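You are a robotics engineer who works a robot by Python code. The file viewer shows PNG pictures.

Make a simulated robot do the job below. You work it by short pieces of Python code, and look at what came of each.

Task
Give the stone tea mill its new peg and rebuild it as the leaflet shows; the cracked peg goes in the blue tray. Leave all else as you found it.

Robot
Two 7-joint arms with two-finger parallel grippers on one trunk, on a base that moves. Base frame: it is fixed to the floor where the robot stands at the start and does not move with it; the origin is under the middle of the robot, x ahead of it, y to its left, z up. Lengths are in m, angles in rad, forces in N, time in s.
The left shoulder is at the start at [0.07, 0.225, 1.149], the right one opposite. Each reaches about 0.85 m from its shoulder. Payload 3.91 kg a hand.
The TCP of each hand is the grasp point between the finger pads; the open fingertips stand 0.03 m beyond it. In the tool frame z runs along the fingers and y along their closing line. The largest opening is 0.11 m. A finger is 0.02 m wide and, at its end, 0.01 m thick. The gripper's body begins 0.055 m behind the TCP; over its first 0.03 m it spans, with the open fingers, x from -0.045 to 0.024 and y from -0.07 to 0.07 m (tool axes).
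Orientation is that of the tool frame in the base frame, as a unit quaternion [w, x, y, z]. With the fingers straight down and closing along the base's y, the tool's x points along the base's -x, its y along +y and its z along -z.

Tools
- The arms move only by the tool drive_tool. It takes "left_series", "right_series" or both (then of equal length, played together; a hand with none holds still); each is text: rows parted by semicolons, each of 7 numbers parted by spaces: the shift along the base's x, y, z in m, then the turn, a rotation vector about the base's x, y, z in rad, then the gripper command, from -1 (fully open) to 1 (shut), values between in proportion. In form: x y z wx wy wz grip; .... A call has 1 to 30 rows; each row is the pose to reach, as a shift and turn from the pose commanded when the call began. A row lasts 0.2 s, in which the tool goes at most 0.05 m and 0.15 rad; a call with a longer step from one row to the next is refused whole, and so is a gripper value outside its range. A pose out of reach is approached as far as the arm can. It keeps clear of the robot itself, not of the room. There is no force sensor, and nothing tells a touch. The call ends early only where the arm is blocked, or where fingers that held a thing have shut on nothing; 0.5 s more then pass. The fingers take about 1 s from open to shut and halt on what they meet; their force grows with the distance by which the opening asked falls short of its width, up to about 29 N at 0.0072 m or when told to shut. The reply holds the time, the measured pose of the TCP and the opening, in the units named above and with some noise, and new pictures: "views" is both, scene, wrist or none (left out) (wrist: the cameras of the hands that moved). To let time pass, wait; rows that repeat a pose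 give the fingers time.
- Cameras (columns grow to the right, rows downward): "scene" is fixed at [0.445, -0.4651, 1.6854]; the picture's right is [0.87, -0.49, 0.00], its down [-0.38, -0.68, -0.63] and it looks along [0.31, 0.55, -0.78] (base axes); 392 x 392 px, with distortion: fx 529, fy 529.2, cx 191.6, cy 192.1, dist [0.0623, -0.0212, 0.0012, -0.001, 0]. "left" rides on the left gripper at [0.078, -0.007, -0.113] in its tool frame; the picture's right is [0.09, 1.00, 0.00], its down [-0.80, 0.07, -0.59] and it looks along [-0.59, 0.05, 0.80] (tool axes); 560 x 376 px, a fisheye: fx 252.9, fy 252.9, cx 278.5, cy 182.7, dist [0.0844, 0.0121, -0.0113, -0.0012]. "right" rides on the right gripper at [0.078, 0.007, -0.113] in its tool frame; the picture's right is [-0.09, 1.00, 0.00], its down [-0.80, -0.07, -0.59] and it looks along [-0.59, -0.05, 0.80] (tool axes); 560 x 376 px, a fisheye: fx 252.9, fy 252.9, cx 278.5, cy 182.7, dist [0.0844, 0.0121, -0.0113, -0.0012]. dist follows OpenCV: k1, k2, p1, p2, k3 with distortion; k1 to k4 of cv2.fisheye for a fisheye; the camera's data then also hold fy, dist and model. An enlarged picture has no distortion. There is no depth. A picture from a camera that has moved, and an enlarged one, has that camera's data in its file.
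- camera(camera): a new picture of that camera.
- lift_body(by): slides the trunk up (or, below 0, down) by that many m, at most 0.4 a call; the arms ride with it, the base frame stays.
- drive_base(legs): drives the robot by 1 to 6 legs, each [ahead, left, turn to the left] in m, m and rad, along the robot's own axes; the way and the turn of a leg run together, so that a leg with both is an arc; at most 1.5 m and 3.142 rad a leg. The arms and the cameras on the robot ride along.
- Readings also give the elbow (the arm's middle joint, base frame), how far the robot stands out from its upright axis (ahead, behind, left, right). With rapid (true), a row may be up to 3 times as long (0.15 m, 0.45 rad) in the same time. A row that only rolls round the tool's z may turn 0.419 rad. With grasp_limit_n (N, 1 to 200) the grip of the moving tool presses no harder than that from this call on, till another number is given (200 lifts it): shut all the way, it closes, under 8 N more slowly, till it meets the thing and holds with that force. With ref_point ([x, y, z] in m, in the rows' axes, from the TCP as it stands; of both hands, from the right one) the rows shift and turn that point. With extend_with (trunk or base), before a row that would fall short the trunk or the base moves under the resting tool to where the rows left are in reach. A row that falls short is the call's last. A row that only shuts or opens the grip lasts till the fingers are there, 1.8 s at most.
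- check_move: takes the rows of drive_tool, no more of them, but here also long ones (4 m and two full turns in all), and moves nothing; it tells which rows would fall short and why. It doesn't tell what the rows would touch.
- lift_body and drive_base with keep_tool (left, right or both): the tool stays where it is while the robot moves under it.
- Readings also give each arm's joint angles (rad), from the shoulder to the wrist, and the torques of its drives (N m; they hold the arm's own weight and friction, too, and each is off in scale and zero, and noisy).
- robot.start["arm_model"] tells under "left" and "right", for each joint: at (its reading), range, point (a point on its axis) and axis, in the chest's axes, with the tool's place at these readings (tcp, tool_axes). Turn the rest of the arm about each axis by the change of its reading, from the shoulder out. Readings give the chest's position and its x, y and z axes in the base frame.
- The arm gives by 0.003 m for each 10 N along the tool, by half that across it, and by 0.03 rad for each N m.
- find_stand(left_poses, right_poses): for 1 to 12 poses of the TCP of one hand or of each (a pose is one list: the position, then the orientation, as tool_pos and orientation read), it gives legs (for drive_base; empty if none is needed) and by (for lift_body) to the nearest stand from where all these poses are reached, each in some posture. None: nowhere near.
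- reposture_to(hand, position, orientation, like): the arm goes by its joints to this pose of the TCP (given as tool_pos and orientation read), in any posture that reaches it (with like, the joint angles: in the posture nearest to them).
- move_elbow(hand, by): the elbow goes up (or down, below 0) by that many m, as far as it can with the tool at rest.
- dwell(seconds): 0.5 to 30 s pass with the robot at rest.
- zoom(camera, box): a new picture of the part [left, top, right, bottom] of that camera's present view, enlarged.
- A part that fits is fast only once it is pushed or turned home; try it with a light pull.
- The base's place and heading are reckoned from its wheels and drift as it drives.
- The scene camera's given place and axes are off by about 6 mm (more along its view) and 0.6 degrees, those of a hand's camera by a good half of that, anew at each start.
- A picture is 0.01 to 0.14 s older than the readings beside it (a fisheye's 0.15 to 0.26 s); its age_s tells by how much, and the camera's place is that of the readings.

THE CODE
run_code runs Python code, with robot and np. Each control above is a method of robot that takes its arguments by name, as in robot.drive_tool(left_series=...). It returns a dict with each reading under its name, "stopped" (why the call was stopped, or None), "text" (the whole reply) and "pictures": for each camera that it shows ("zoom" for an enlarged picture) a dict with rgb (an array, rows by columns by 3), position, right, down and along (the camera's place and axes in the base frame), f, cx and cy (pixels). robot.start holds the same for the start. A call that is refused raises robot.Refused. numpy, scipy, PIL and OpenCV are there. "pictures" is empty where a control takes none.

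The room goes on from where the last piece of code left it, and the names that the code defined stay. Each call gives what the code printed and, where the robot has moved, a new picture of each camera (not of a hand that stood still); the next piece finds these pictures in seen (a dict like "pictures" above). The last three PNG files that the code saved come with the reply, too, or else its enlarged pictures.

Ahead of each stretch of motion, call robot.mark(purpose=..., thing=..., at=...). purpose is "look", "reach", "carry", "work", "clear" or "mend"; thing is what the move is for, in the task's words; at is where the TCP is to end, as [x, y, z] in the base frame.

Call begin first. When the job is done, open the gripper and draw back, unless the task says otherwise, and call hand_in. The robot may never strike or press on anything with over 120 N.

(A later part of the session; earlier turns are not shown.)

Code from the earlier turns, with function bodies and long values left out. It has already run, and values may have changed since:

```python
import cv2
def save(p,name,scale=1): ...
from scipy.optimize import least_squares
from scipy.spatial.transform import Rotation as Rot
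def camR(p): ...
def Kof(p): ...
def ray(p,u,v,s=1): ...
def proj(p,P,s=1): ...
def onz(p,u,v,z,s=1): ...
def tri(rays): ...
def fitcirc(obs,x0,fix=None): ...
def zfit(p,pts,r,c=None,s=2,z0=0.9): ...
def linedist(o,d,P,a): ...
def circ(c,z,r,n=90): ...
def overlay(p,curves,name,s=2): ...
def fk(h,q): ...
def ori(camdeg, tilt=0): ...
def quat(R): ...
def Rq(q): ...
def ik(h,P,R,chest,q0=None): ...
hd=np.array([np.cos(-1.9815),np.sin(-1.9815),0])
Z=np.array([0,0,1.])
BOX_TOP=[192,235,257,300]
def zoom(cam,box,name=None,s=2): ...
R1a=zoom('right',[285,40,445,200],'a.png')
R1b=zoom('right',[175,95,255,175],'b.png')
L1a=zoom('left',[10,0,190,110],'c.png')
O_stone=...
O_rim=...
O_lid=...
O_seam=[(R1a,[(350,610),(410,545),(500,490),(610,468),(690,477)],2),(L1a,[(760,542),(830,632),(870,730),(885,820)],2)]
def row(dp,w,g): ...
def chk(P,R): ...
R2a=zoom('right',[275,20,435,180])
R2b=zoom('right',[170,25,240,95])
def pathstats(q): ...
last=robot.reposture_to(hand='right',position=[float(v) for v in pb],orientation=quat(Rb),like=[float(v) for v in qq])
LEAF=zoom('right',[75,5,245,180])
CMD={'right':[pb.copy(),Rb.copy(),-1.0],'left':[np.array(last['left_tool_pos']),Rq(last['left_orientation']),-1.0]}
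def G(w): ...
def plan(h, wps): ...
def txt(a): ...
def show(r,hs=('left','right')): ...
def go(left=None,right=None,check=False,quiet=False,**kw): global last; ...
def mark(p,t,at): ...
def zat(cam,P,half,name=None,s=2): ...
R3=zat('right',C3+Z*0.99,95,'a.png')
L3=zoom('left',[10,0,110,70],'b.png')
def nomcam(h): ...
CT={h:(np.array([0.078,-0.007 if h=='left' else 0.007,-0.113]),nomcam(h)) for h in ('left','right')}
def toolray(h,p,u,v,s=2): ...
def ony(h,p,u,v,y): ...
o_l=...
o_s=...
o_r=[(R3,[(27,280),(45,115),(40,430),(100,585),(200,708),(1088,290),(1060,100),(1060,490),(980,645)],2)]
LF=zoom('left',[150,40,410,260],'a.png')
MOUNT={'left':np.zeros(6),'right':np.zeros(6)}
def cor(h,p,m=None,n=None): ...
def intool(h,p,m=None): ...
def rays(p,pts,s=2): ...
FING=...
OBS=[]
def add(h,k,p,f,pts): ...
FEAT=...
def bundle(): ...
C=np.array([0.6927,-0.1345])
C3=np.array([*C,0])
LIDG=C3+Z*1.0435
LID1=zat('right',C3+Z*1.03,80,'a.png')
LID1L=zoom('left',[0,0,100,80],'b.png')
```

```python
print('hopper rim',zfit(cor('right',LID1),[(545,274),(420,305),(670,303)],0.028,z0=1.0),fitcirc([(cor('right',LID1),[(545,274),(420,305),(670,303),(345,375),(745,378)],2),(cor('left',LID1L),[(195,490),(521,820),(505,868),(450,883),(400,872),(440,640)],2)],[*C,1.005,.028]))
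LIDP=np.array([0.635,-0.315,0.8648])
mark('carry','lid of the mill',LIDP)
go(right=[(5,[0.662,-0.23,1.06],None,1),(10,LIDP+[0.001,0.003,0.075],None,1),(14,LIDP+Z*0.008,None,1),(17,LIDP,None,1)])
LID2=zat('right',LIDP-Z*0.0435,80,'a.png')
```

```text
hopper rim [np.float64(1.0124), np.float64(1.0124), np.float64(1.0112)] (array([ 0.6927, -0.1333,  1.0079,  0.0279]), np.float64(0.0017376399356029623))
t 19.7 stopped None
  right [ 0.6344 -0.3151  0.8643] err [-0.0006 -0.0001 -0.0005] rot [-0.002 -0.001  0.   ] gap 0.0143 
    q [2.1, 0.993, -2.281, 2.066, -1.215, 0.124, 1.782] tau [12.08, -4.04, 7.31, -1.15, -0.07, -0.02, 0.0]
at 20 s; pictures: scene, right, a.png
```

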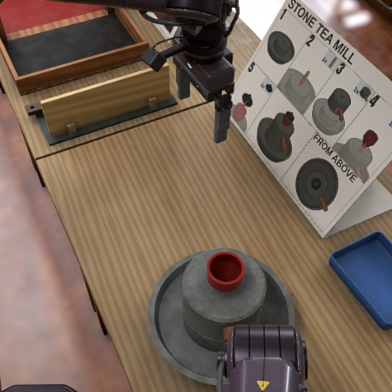

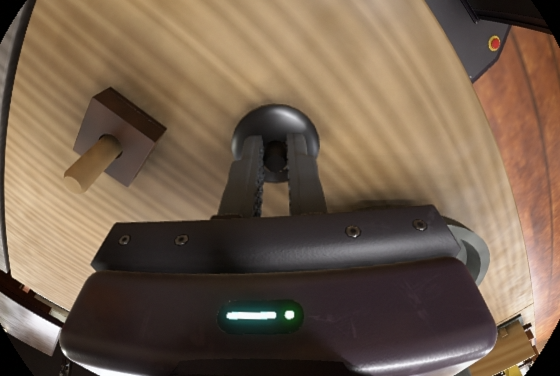

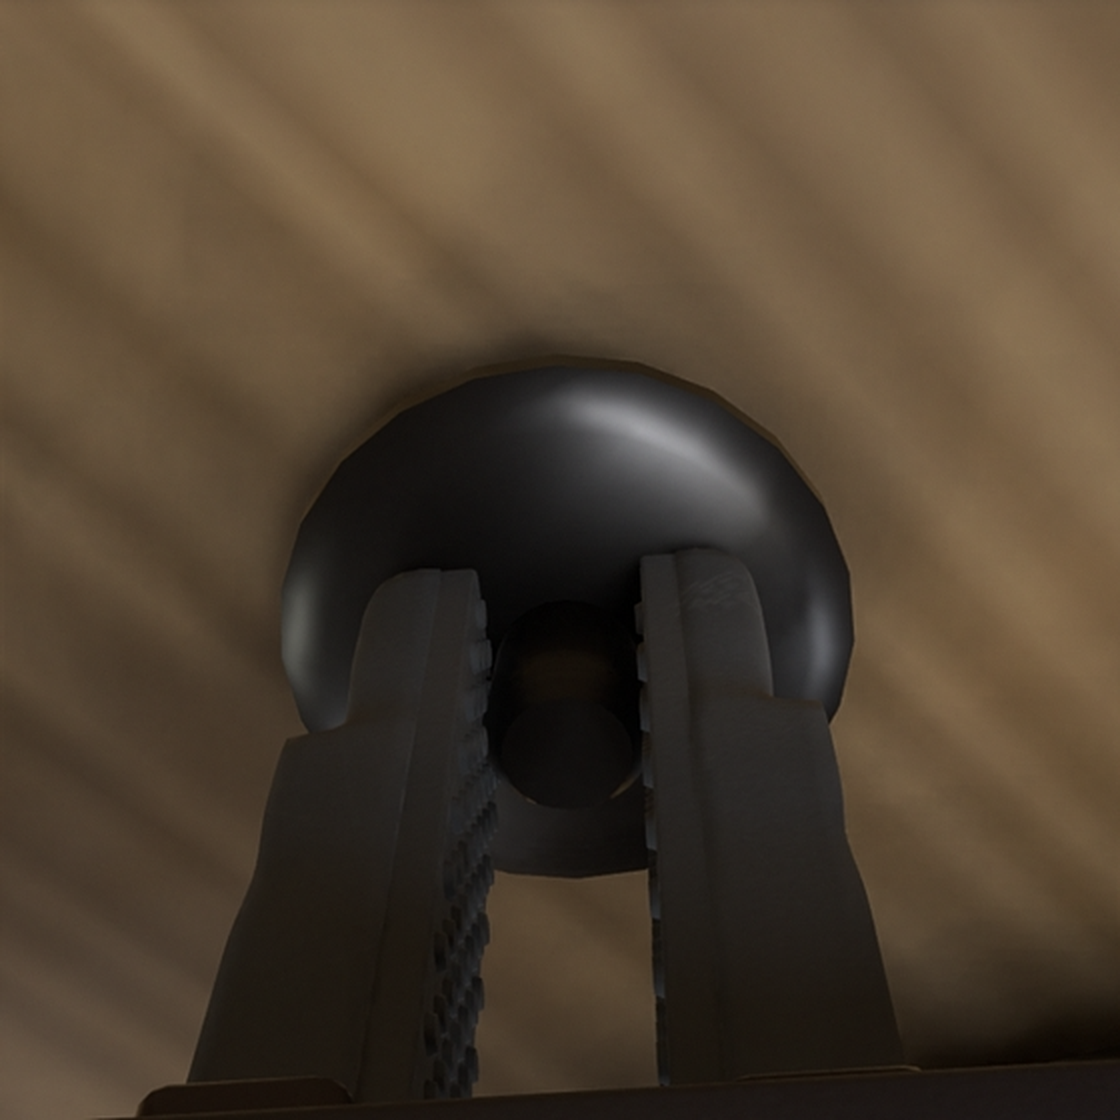

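```python
PEG4=zoom('right',[50,75,180,205],'c.png'); HOPS=zoom('scene',BOX_TOP)
mark('clear','lid of the mill',[0.632,-0.295,1.0])
go(right=[(1,LIDP,None,G(0.04)),(3,LIDP+Z*0.03,None,G(0.045)),(8,[0.632,-0.295,1.0],ori(246.5,10),G(0.055))])
mark('reach','hopper of the mill',C3+Z*1.01)
go(left=[(8,[0.71,-0.09,1.085],ori(125),G(0.09)),(12,C3+Z*1.055,ori(115),G(0.085))])
L4=zat('left',C3+Z*0.98,100,'a.png'); R5=zat('right',C3+hd*0.11+Z*0.93,110,'b.png')
```

```text
t 22.9 stopped None
  right [ 0.6331 -0.295   1.0015] err [0.0011 0.     0.0015] rot [-0.001  0.002  0.002] gap 0.0563 
    q [2.402, 1.117, -2.128, 2.142, -1.384, 0.428, 1.41] tau [9.68, -5.09, 7.47, -2.64, 0.28, -0.04, 0.02]
Traceback (most recent call last):
  File "code24", line 6, in <module>
    go(left=[(8,[0.71,-0.09,1.085],ori(125),G(0.09)),(12,C3+Z*1.055,ori(115),G(0.085))])
    ~~^^^^^^^^^^^^^^^^^^^^^^^^^^^^^^^^^^^^^^^^^^^^^^^^^^^^^^^^^^^^^^^^^^^^^^^^^^^^^^^^^^
  File "code18", line 31, in go
    last=robot.drive_tool(**args,**kw)
Refused: row 4 steps farther than a row can; nothing moved
at 23 s; pictures: scene, right, c.png
```

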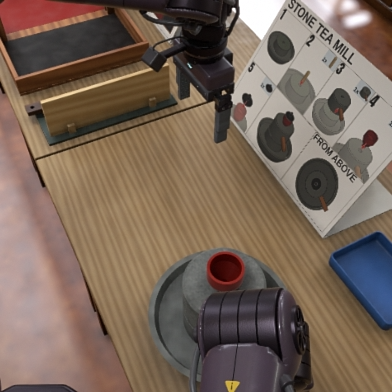

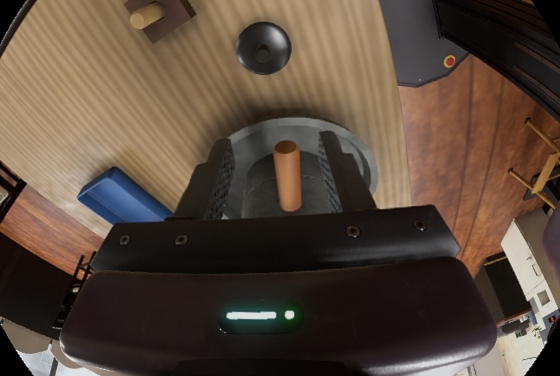

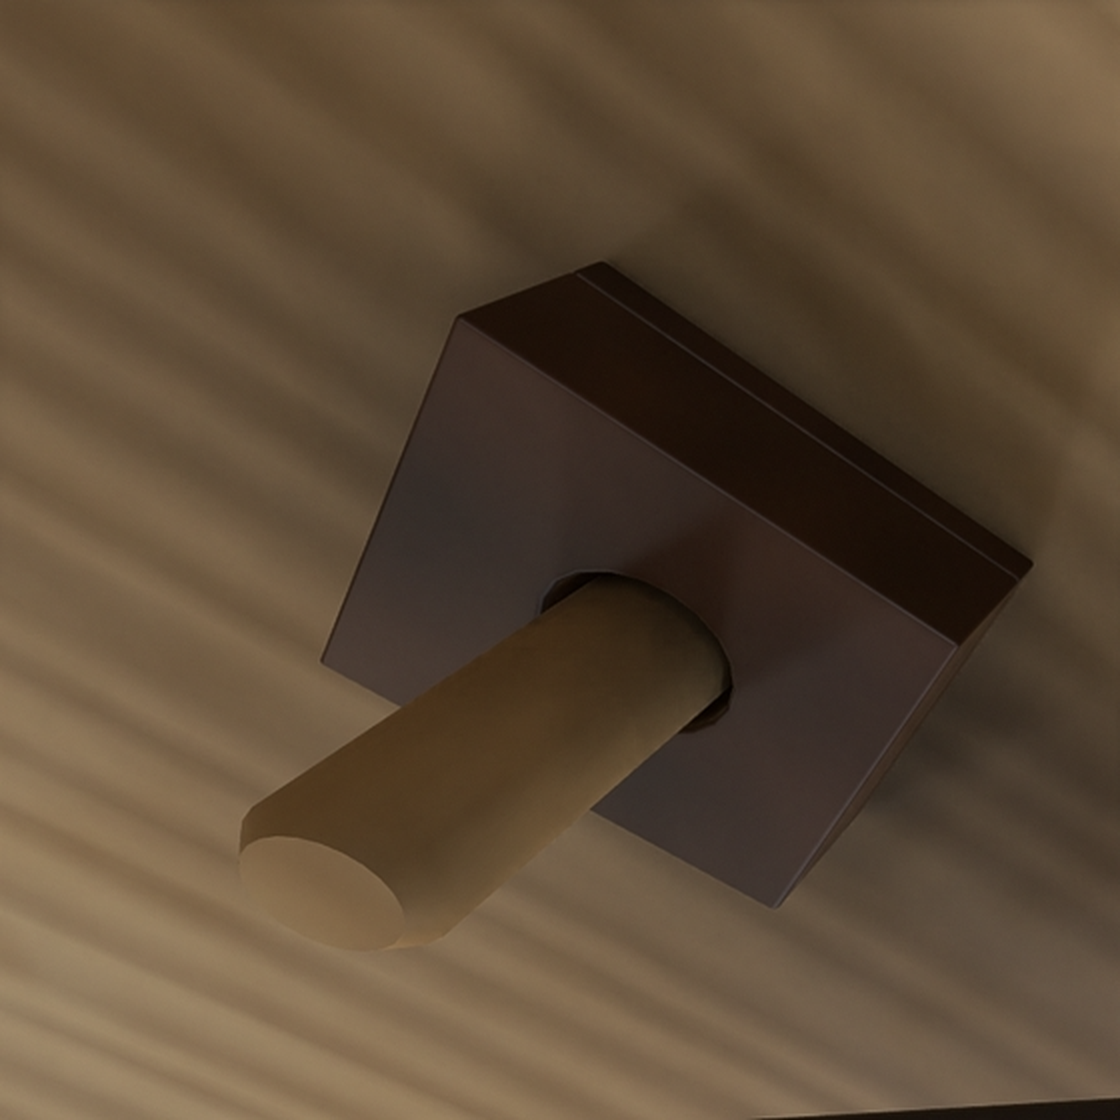

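```python
R5=zat('right',C3+hd*0.11+Z*0.93,70,'b.png'); R5b=zoom('right',[110,0,310,100])
go(left=[(10,[0.71,-0.09,1.085],ori(125),G(0.09)),(14,C3+Z*1.055,ori(115),G(0.085))])
L4=zat('left',C3+Z*0.98,100,'a.png')
```

```text
t 26.7 stopped None
  left [ 0.6915 -0.1323  1.0535] err [-0.0012  0.0022 -0.0015] rot [-0.001  0.006  0.001] gap 0.0863 
    q [2.391, -0.155, -2.101, 1.361, -1.073, 0.927, 1.97] tau [14.89, 6.41, 4.98, -7.39, 0.02, -0.13, 0.22]
at 27 s; pictures: scene, left, b.png, a.png
```

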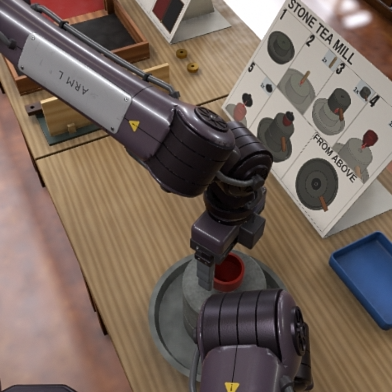

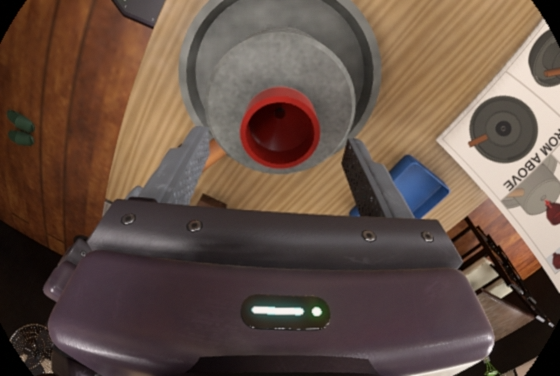

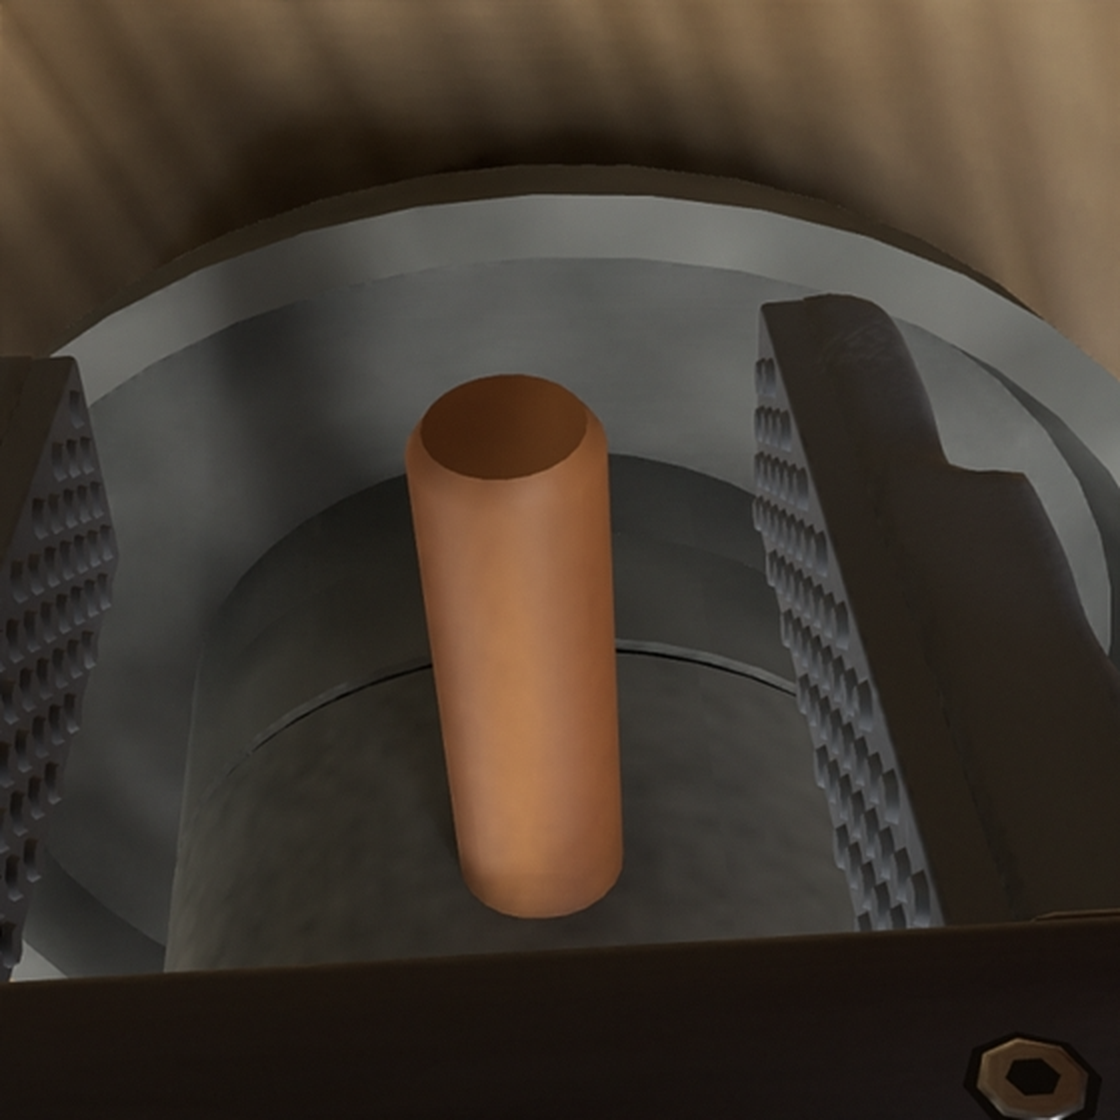

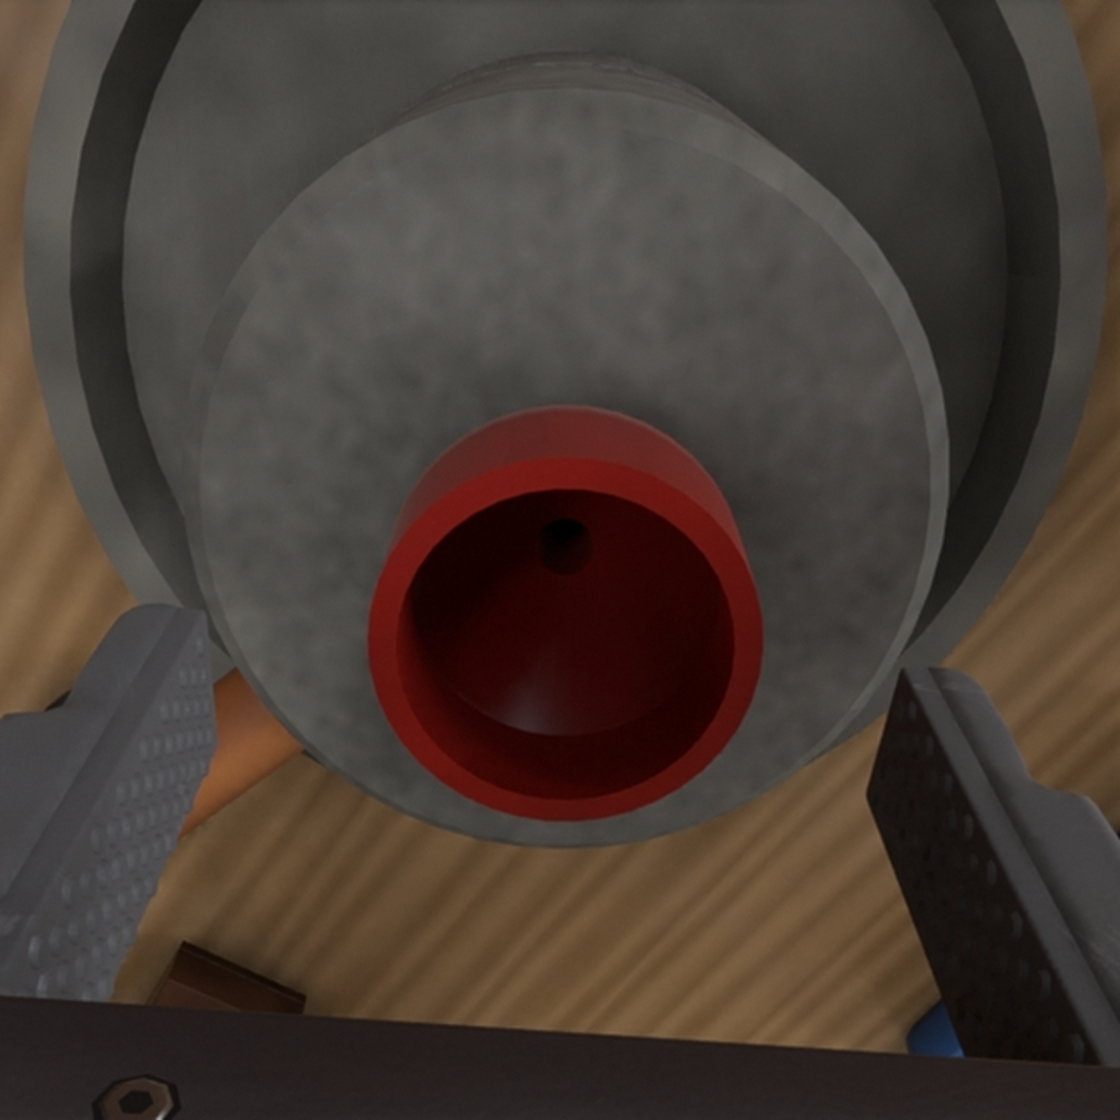

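```python
CMD['left'][0]=CMD['left'][0]+[0,0.001,-0.0007]
FING+= [('left',L4,(205,610),0,-.0431),('left',L4,(902,668),0,.0431),('left',L4,(217,742),1,-.0431),('left',L4,(866,797),1,.0431),('right',R5,(75,358),0,-.0281),('right',R5,(761,305),0,.0281)]
add('left','l4',L4,'hop',[(368,640),(390,555),(465,481),(565,456),(665,481),(738,552),(763,640),(735,735),(665,797),(565,821),(470,799),(397,735)])
add('left','l4',L4,'stone',[(560,88),(700,113),(820,188),(910,310),(948,480),(920,630),(580,848),(450,830),(700,826),(350,780),(250,680),(186,520),(300,193)])
add('left','l4',L4,'rim',[(24,240),(45,60),(45,410),(105,550),(1106,230),(1085,60),(1080,420),(990,600)])
add('right','r4',LID1,'hop',[(545,274),(420,305),(670,303),(345,375),(745,378)]); add('right','r4',LID1,'stone',[(77,310),(100,150),(105,470),(160,25)])
add('left','l3b',LID1L,'hop',[(195,490),(521,820),(505,868),(450,883),(400,872)]); add('left','l3b',LID1L,'stone',[(335,317),(255,342),(854,900),(835,1000),(810,730)])
for f,a in (('b1',(458,319)),('b2',(321,660)),('b3',(777,908)),('b4',(958,645)),('b4f',(1033,564)),('peg',(321,893))): add('right','p4',PEG4,f,[a])
for f,a,b in (('b4',(723,418),(800,521)),('b4f',(749,354),(827,465)),('peg',(494,751),(500,796))): add('right','r1',R1b,f,[a]);add('right','r2',R2b,f,[b])
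add('left','l4',L4,'b4f',[(184,942)]);add('left','l4',L4,'b3f',[(305,995)])
add('right','r5',R5,'hend',[(504,426)]);add('right','r2',R2a,'hend',[(157,472)]);add('right','r1',R1a,'hend',[(68,620)])
add('right','r5',R5,'rim',[(150,293),(350,218),(560,195),(760,210),(950,270)]); add('right','r5',R5,'seam',[(290,720),(390,675),(680,657),(770,683)])
FEAT.update(hop=[*C,1.008,.028],b4=[.676,-.378,.844],b4f=[.676,-.378,.8225],peg=[.697,-.404,.889],hend=[.637,-.262,.937])
bundle()
print('handle az',np.degrees(np.arctan2(*(np.array(FEAT['hend'][:2])-FEAT['stone'][:2])[::-1])))
```

```text
cost 165.14784663643 436 7.96189857522886
{'left': array([-0.0022,  0.0014,  0.0023,  0.0017, -0.0063,  0.0022]), 'right': array([-0.0008,  0.0019,  0.002 ,  0.005 , -0.0021, -0.0048])} [ 0.0102  0.0288 -0.009   0.0291]
stone [ 0.6937 -0.1335  0.9602  0.0648]
rim [ 0.6936 -0.1335  0.8651  0.1225]
lid [ 0.6936 -0.1334  1.008   0.0292]
seam [ 0.6935 -0.1338  0.8964  0.0652]
knob [ 0.6932 -0.1334  1.0294]
b1 [ 0.6737 -0.4268  0.8429]
b2 [ 0.7226 -0.4295  0.843 ]
b3 [ 0.7252 -0.3801  0.8428]
b3f [ 0.7251 -0.3801  0.8217]
hop [ 0.6933 -0.1328  1.0069  0.0278]
b4 [ 0.6764 -0.3778  0.8424]
b4f [ 0.6763 -0.3778  0.8217]
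peg [ 0.7002 -0.4039  0.885 ]
hend [ 0.6401 -0.2602  0.9345]
l1 [-0.0013  0.0007  0.0018 -0.0014 -0.001  -0.0008]
l3 [ 0.0004  0.0002 -0.0004 -0.0007  0.0007  0.0002]
l3b [-0.0001 -0.0003 -0.0006  0.0008 -0.0004 -0.0002]
l4 [ 0.0001 -0.0009 -0.0002  0.0006 -0.0021 -0.0008]
p4 [ 0.0004 -0.0007  0.0007 -0.001  -0.0014 -0.0007]
r1 [-0.0005  0.0012  0.001  -0.0003 -0.0009 -0.0005]
r2 [ 0.0009  0.0001 -0.001  -0.0002 -0.0014 -0.0001]
r3 [ 0.0004  0.0005 -0.0005  0.0013  0.0012  0.0001]
r4 [-0.0005  0.0003 -0.0003  0.0005  0.0015  0.0004]
r5 [-0.0005  0.     -0.0002 -0.0006  0.0009  0.0016]
rl [ 0.0009 -0.0012 -0.0004 -0.0015 -0.0005 -0.0018]
handle az -112.9270175987225
at 27 s; pictures: none, as the robot has not moved
```

```python
C=np.array([0.6934,-0.1335]); C3=np.array([*C,0]); TZ=0.822
HOPG=np.array([0.6932,-0.1331,1.010])
go(left=[(5,HOPG,None,G(0.068)),(6,HOPG,None,G(0.068)),(7,HOPG,None,1)],grasp_limit_n=20)
H0=zoom('left',[190,60,370,240]); HST0=last
HOPP=np.array([0.805,0.06,0.88])
mark('carry','hopper of the mill',HOPP)
go(left=[(8,HOPG+Z*0.04,None,1)])
H1=zoom('left',[190,60,370,240],'a.png'); HS1=zoom('scene',[195,220,265,290],'b.png')
```

```text
t 28.7 stopped None
  left [ 0.6931 -0.1317  1.0099] err [-0.0001  0.0014 -0.0001] rot [-0.002 -0.006  0.006] gap 0.0553 
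    q [2.318, -0.147, -2.115, 1.417, -1.009, 0.819, 2.035] tau [14.41, 4.77, 5.5, -6.39, 0.19, 0.06, 0.22]
t 30.6 stopped None
  left [ 0.6913 -0.1332  1.0534] err [-0.0019 -0.0001  0.0034] rot [ 0.    -0.     0.001] gap 0.0552 
    q [2.393, -0.159, -2.107, 1.367, -1.063, 0.922, 1.979] tau [14.89, 5.71, 4.61, -7.99, 0.03, -0.01, 0.16]
at 31 s; pictures: scene, left, a.png, b.png
```

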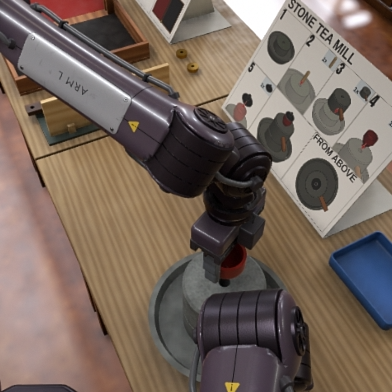

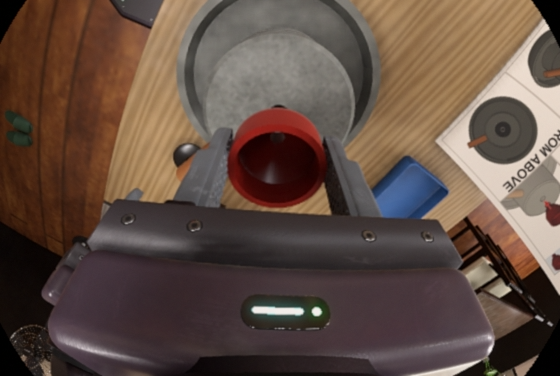

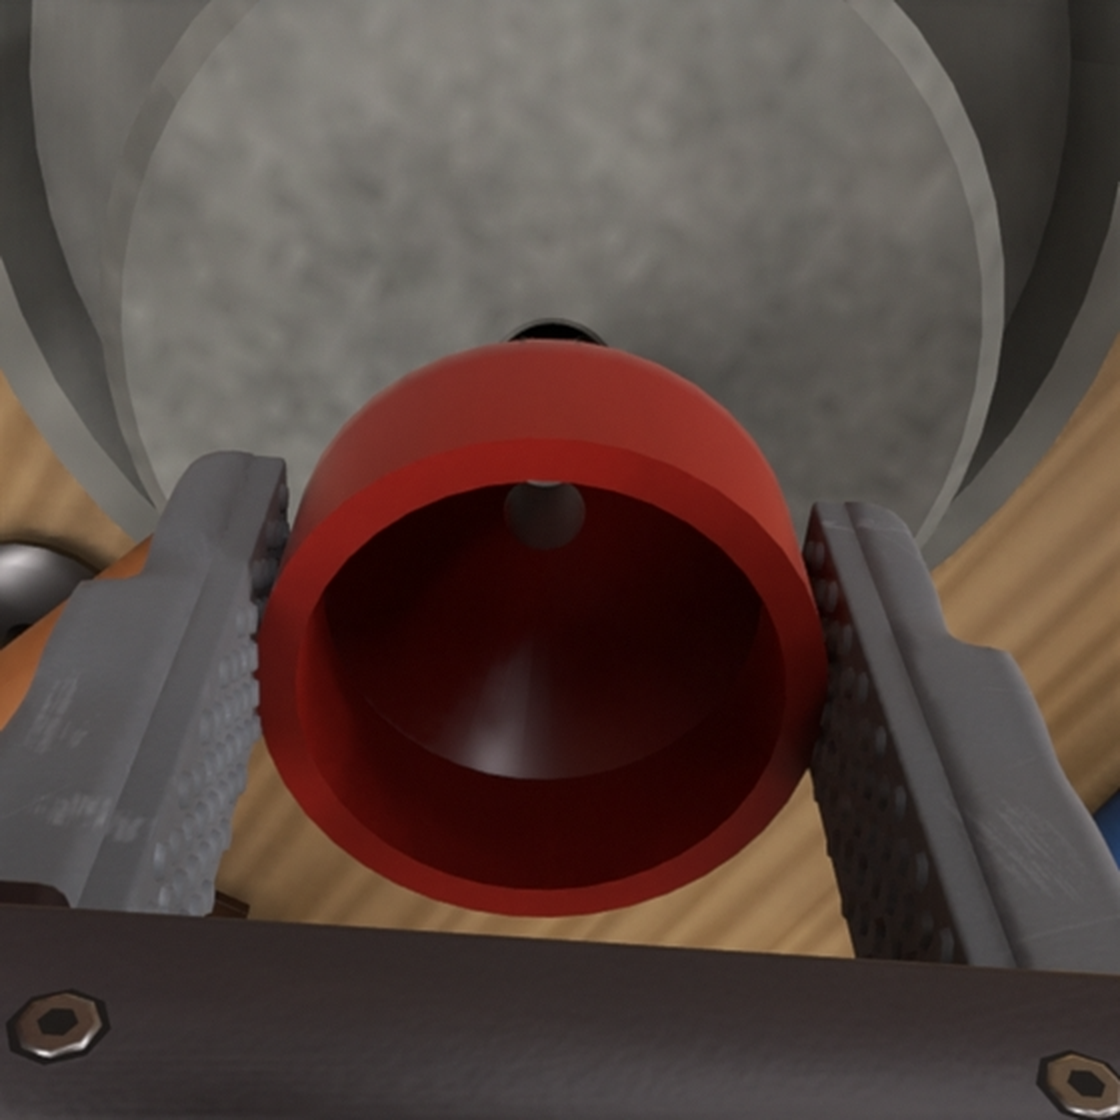

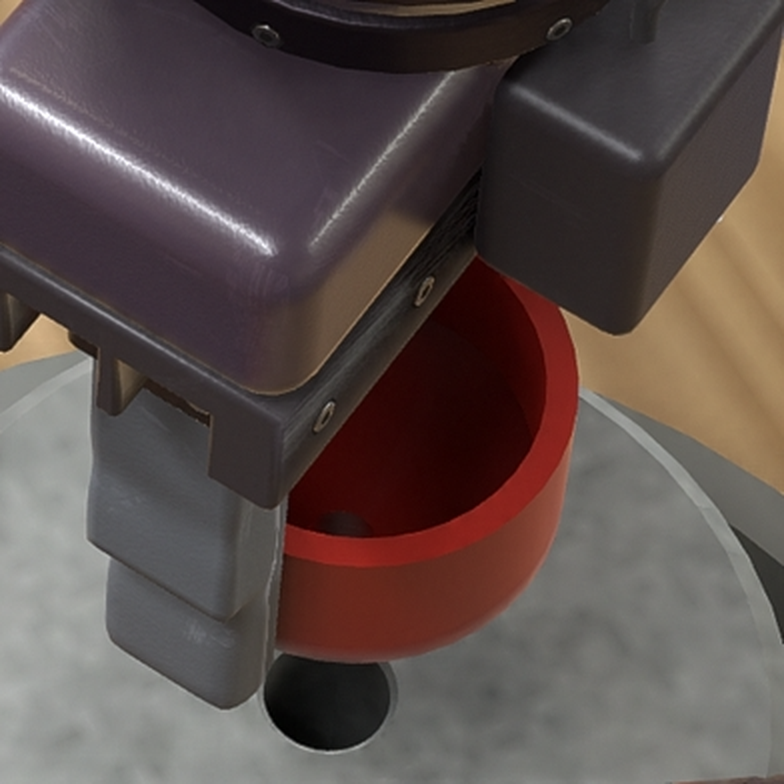

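```python
def flat(h,p):  # picture in a frame with origin at the TCP, z up for a downward tool
    q=intool(h,p); F=np.diag([-1.,1,-1])
    for k in ('position','right','down','along'): q[k]=F@q[k]
    return q
q=flat('left',H1)
x,e=fitcirc([(q,[(258,685),(290,560),(400,470),(545,438),(690,472),(790,560),(828,690),(780,815),(680,890),(545,917),(410,890),(305,810)],2)],[0,0,0,.028],{3:0.0278}); print(x,e)
for z in np.arange(-0.036,-0.066,-0.003):
    a,b,c,d=[onz(q,u,v,z,2)[:2]-x[:2] for u,v in [(503,512),(586,512),(545,549),(543,486)]]
    print(round(z,3),'bore centre',(a+b)/2,'r',np.linalg.norm(a-b).round(4)/2,'far top',c,'far bottom',d, 'outer',onz(q,545,338,z,2)[:2]-x[:2])
print(np.abs(H0['rgb'].astype(int)-H1['rgb'])[220:450,150:400].mean())
zoom('left',[248,90,308,150],'a.png'); save(H0,'b.png',2)
```

```text
[ 0.0025  0.0003 -0.0051  0.0278] 0.0001981067364120806
-0.036 bore centre [-0.0054 -0.0005] r 0.00465 far top [-0.0008 -0.    ] far bottom [-0.0086 -0.0009] outer [-0.0253 -0.0021]
-0.039 bore centre [-0.0039 -0.0003] r 0.00475 far top [0.0008 0.0001] far bottom [-0.0072 -0.0008] outer [-0.0242 -0.002 ]
-0.042 bore centre [-0.0024 -0.0002] r 0.00485 far top [0.0024 0.0002] far bottom [-0.0057 -0.0007] outer [-0.0231 -0.0019]
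-0.045 bore centre [-0.001  -0.0001] r 0.00495 far top [0.004  0.0004] far bottom [-0.0043 -0.0006] outer [-0.0221 -0.0018]
-0.048 bore centre [ 0.0005 -0.    ] r 0.00505 far top [0.0056 0.0005] far bottom [-0.0029 -0.0005] outer [-0.021  -0.0018]
-0.051 bore centre [0.002  0.0001] r 0.00515 far top [0.0071 0.0006] far bottom [-0.0015 -0.0004] outer [-0.0199 -0.0017]
-0.054 bore centre [0.0035 0.0002] r 0.00525 far top [0.0087 0.0007] far bottom [-0.     -0.0003] outer [-0.0188 -0.0016]
-0.057 bore centre [0.005  0.0003] r 0.00535 far top [0.0103 0.0008] far bottom [ 0.0014 -0.0002] outer [-0.0177 -0.0015]
-0.06 bore centre [0.0065 0.0004] r 0.00545 far top [0.0119 0.001 ] far bottom [ 0.0028 -0.0001] outer [-0.0166 -0.0014]
-0.063 bore centre [0.008  0.0005] r 0.00555 far top [0.0135 0.0011] far bottom [0.0043 0.    ] outer [-0.0155 -0.0014]
-0.066 bore centre [0.0095 0.0007] r 0.00565 far top [0.0151 0.0012] far bottom [0.0057 0.0001] outer [-0.0145 -0.0013]
3.829182608695652
at 31 s; pictures: a.png, b.png
```

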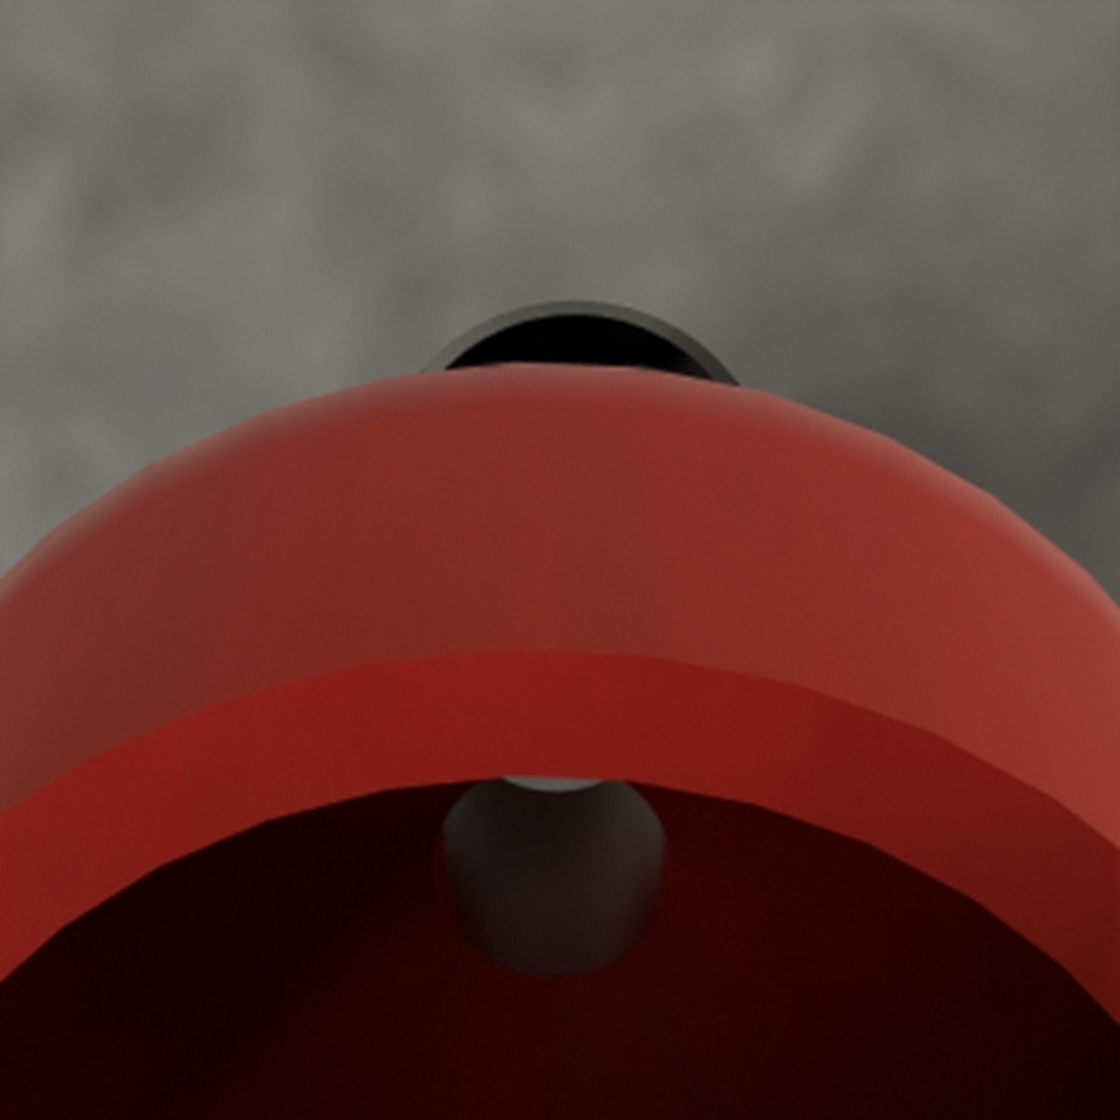

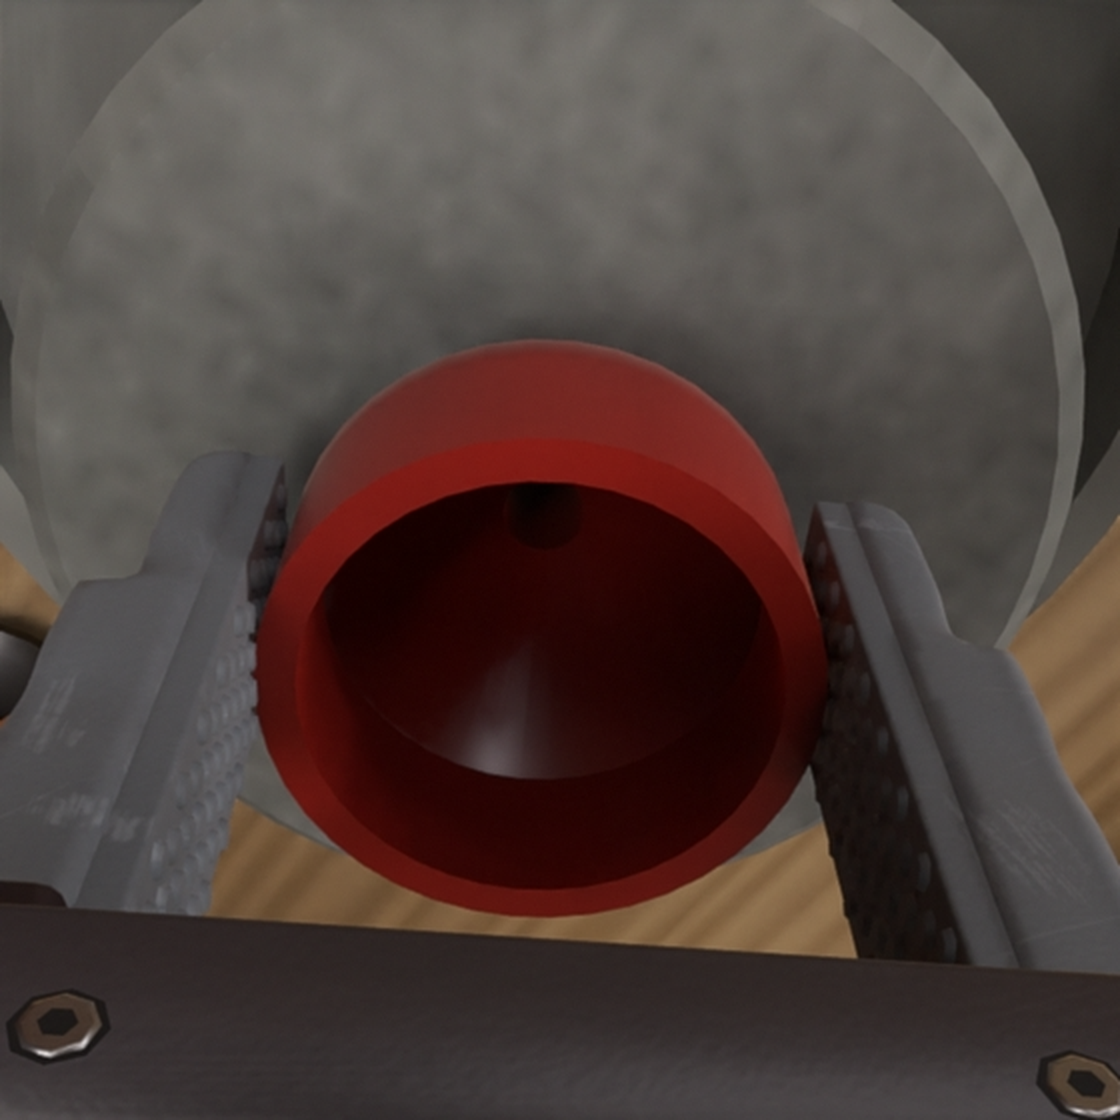

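```python
HOPP=np.array([0.805,0.06,0.8848])
mark('carry','hopper of the mill',HOPP)
go(left=[(5,[0.76,-0.02,1.035],None,1),(10,HOPP+[-0.001,-0.002,0.07],None,1),(14,HOPP+Z*0.011,None,1),(19,HOPP,None,1)])
H2=zoom('left',[190,60,370,240],'a.png'); HS2=zat('scene',HOPP-Z*0.04,33,'b.png')
```

```text
t 34.6 stopped None
  left [0.8019 0.06   0.886 ] err [-0.0031  0.      0.0012] rot [ 0.002 -0.001  0.003] gap 0.0552 
    q [1.925, 0.22, -2.211, 1.26, -1.131, 0.492, 1.475] tau [19.75, 0.19, 6.99, -4.87, 0.14, -0.14, 0.2]
at 35 s; pictures: scene, left, a.png, b.png
```

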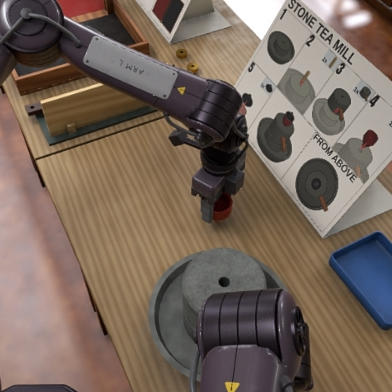

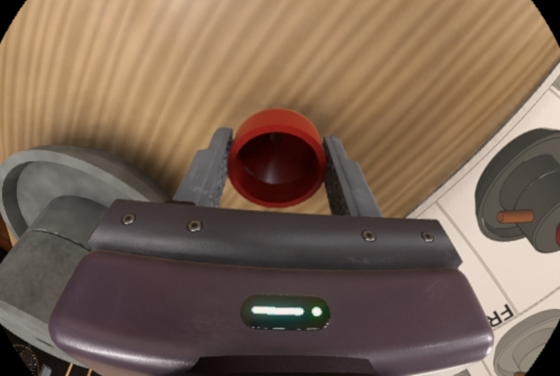

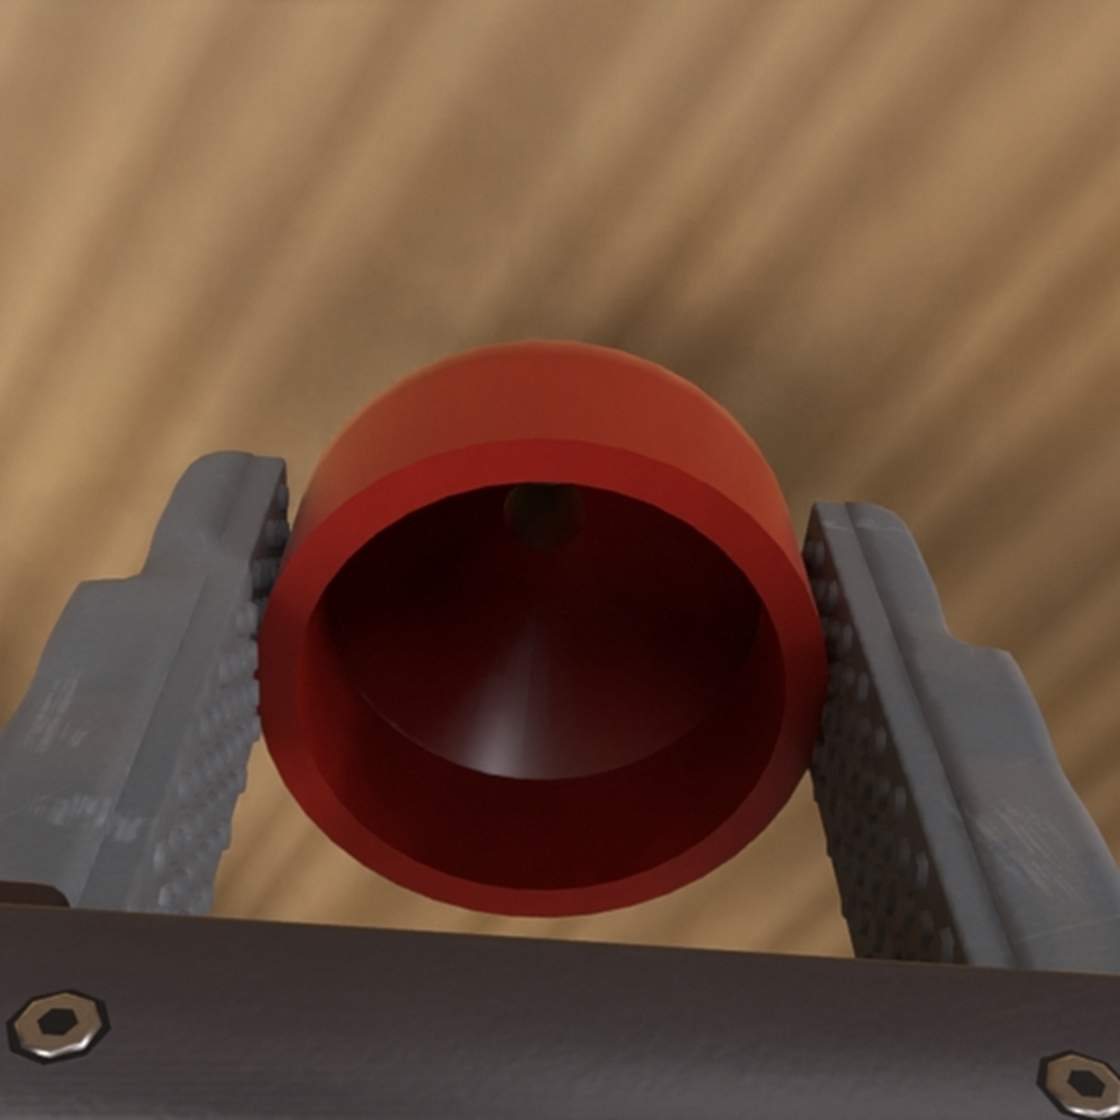

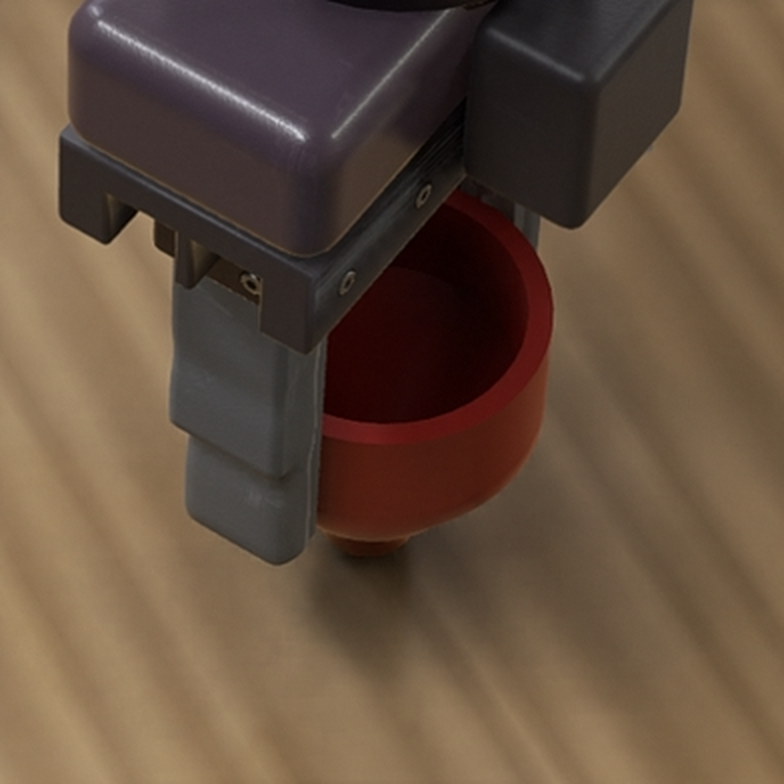

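```python
rim=[(385,443),(330,438),(470,424),(530,372),(553,305),(535,240),(480,198)]
zr=0.8855-0.0035
x,e=fitcirc([(HS2,rim,2)],[.8,.06,zr,.028],{2:zr}); print(x,e)
for r_ in (0.0065,0.007,0.008): print(r_,zfit(HS2,[(370,557)],r_,c=x[:2],z0=0.82))
save(HOPS,'a.png',2)
im=HS2['rgb'][240:330,130:240].astype(float); save(np.clip((im/255)**0.6*300,0,255).astype(np.uint8),'b.png',8)
```

```text
[0.7969 0.0548 0.882  0.0285] 0.0007585329883752594
0.0065 [np.float64(0.8201)]
0.007 [np.float64(0.8208)]
0.008 [np.float64(0.8222)]
at 35 s; pictures: a.png, b.png
```

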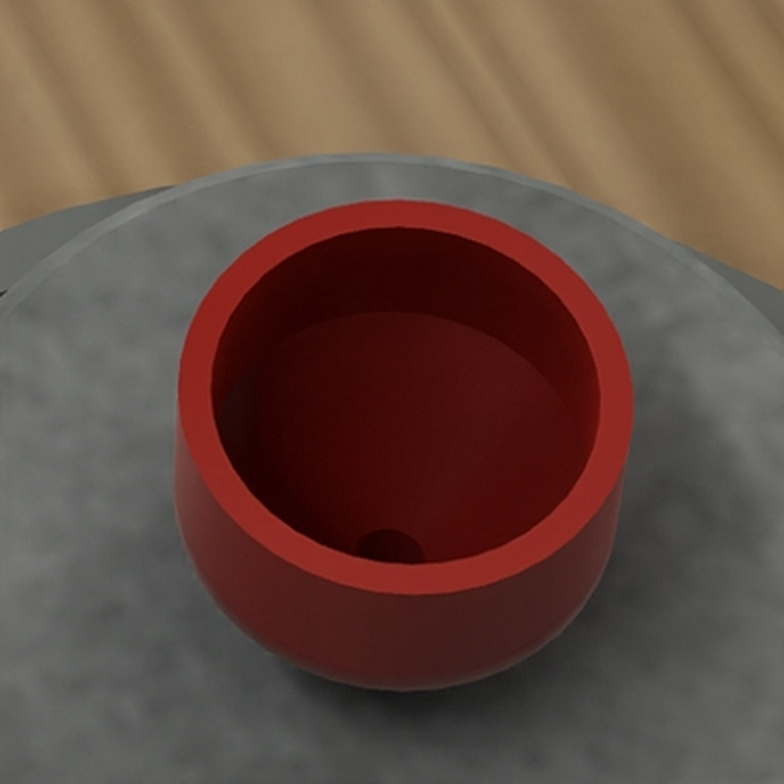

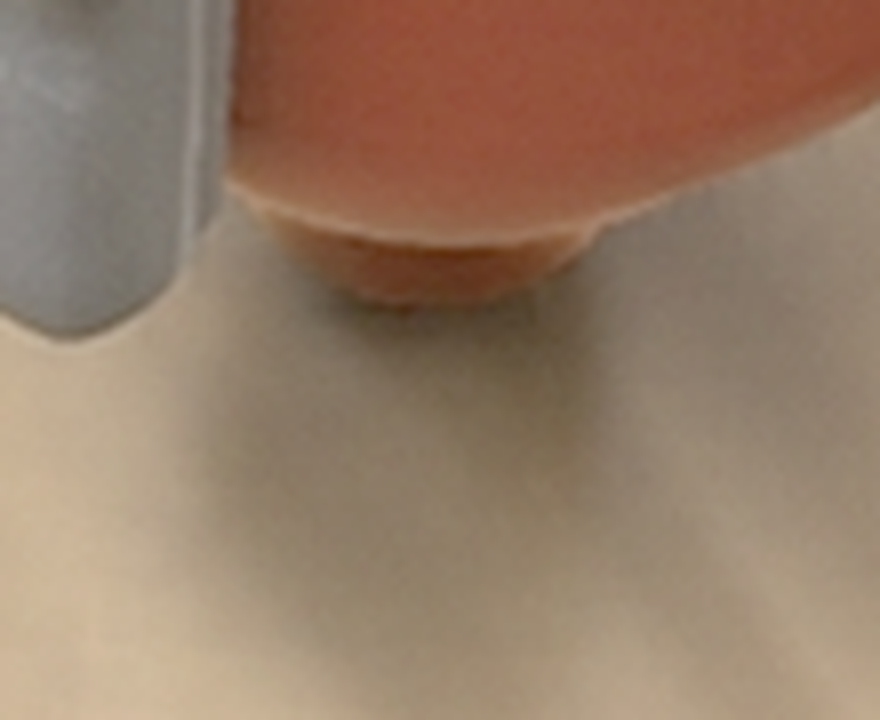

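```python
def shift(a,b,box):
    l,t,r,bm=box; A=cv2.cvtColor(a['rgb'],cv2.COLOR_RGB2GRAY).astype(np.float32);B=cv2.cvtColor(b['rgb'],cv2.COLOR_RGB2GRAY).astype(np.float32)
    m=cv2.matchTemplate(B,A[t:bm,l:r],cv2.TM_CCOEFF_NORMED); _,mx,_,(x,y)=cv2.minMaxLoc(m)
    f=lambda a,b,c:0.5*(a-c)/(a-2*b+c)
    try: dx=f(m[y,x-1],m[y,x],m[y,x+1]);dy=f(m[y-1,x],m[y,x],m[y+1,x])
    except IndexError: dx=dy=0
    return np.array([x+dx-l-(b['cx']-a['cx']),y+dy-t-(b['cy']-a['cy'])]),round(mx,3)
go(left=[(2,HOPP-Z*0.0015,None,1)])
HS3=zat('scene',HOPP-Z*0.04,33,'a.png'); H3=zoom('left',[190,60,370,240])
print('hopper',shift(HS2,HS3,(170,130,285,285)),'hand',shift(HS2,HS3,(30,40,200,170)),'1mm =',np.diff(proj(HS2,[HOPP,HOPP-Z*0.001]),axis=0),'in hand',shift(H2,H3,(150,200,400,450)))
```

```text
t 35.5 stopped None
  left [0.8033 0.0598 0.8849] err [-0.0017 -0.0002  0.0016] rot [-0.002  0.001  0.001] gap 0.0552 
    q [1.923, 0.218, -2.213, 1.253, -1.131, 0.494, 1.471] tau [19.37, -0.8, 6.45, -5.28, -0.02, 0.02, 0.14]
hopper (array([1.6893, 3.0675], dtype=float32), 0.996) hand (array([1.855 , 3.5046], dtype=float32), 0.99) 1mm = [[-0.1281  1.9095]] in hand (array([ 0.0033, -0.0145], dtype=float32), 0.999)
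at 35 s; pictures: scene, a.png
```

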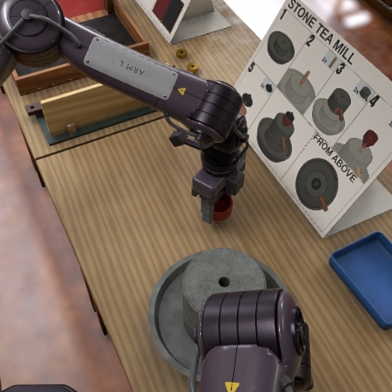

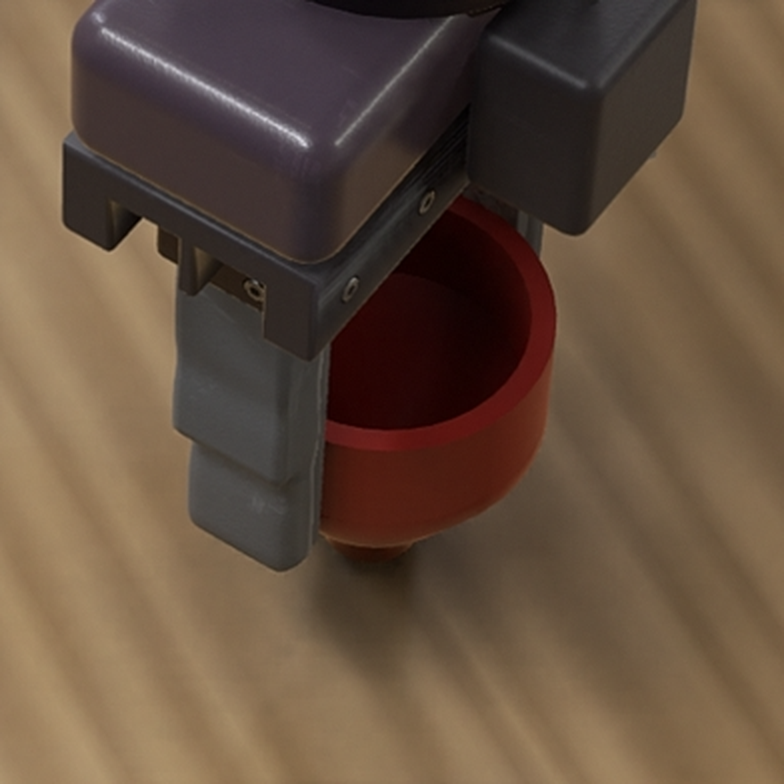

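```python
go(left=[(3,HOPP-Z*0.004,None,1)])
HS4=zat('scene',HOPP-Z*0.04,33,'a.png'); H4=zoom('left',[190,60,370,240])
print('hopper',shift(HS3,HS4,(170,130,285,285)),'hand',shift(HS3,HS4,(30,40,200,170)),'in hand',shift(H3,H4,(150,200,400,450)))
```

```text
t 36.2 stopped None
  left [0.8038 0.0605 0.8844] err [-0.0012  0.0005  0.0036] rot [ 0.002 -0.001  0.003] gap 0.0552 
    q [1.92, 0.218, -2.211, 1.253, -1.129, 0.49, 1.473] tau [16.71, -0.67, 5.7, -3.68, 0.16, 0.13, 0.23]
hopper (array([ 0.288 , -0.8248], dtype=float32), 0.997) hand (array([ 0.4395, -0.8694], dtype=float32), 0.992) in hand (array([-0.0031, -0.0046], dtype=float32), 0.999)
at 36 s; pictures: scene, a.png
```

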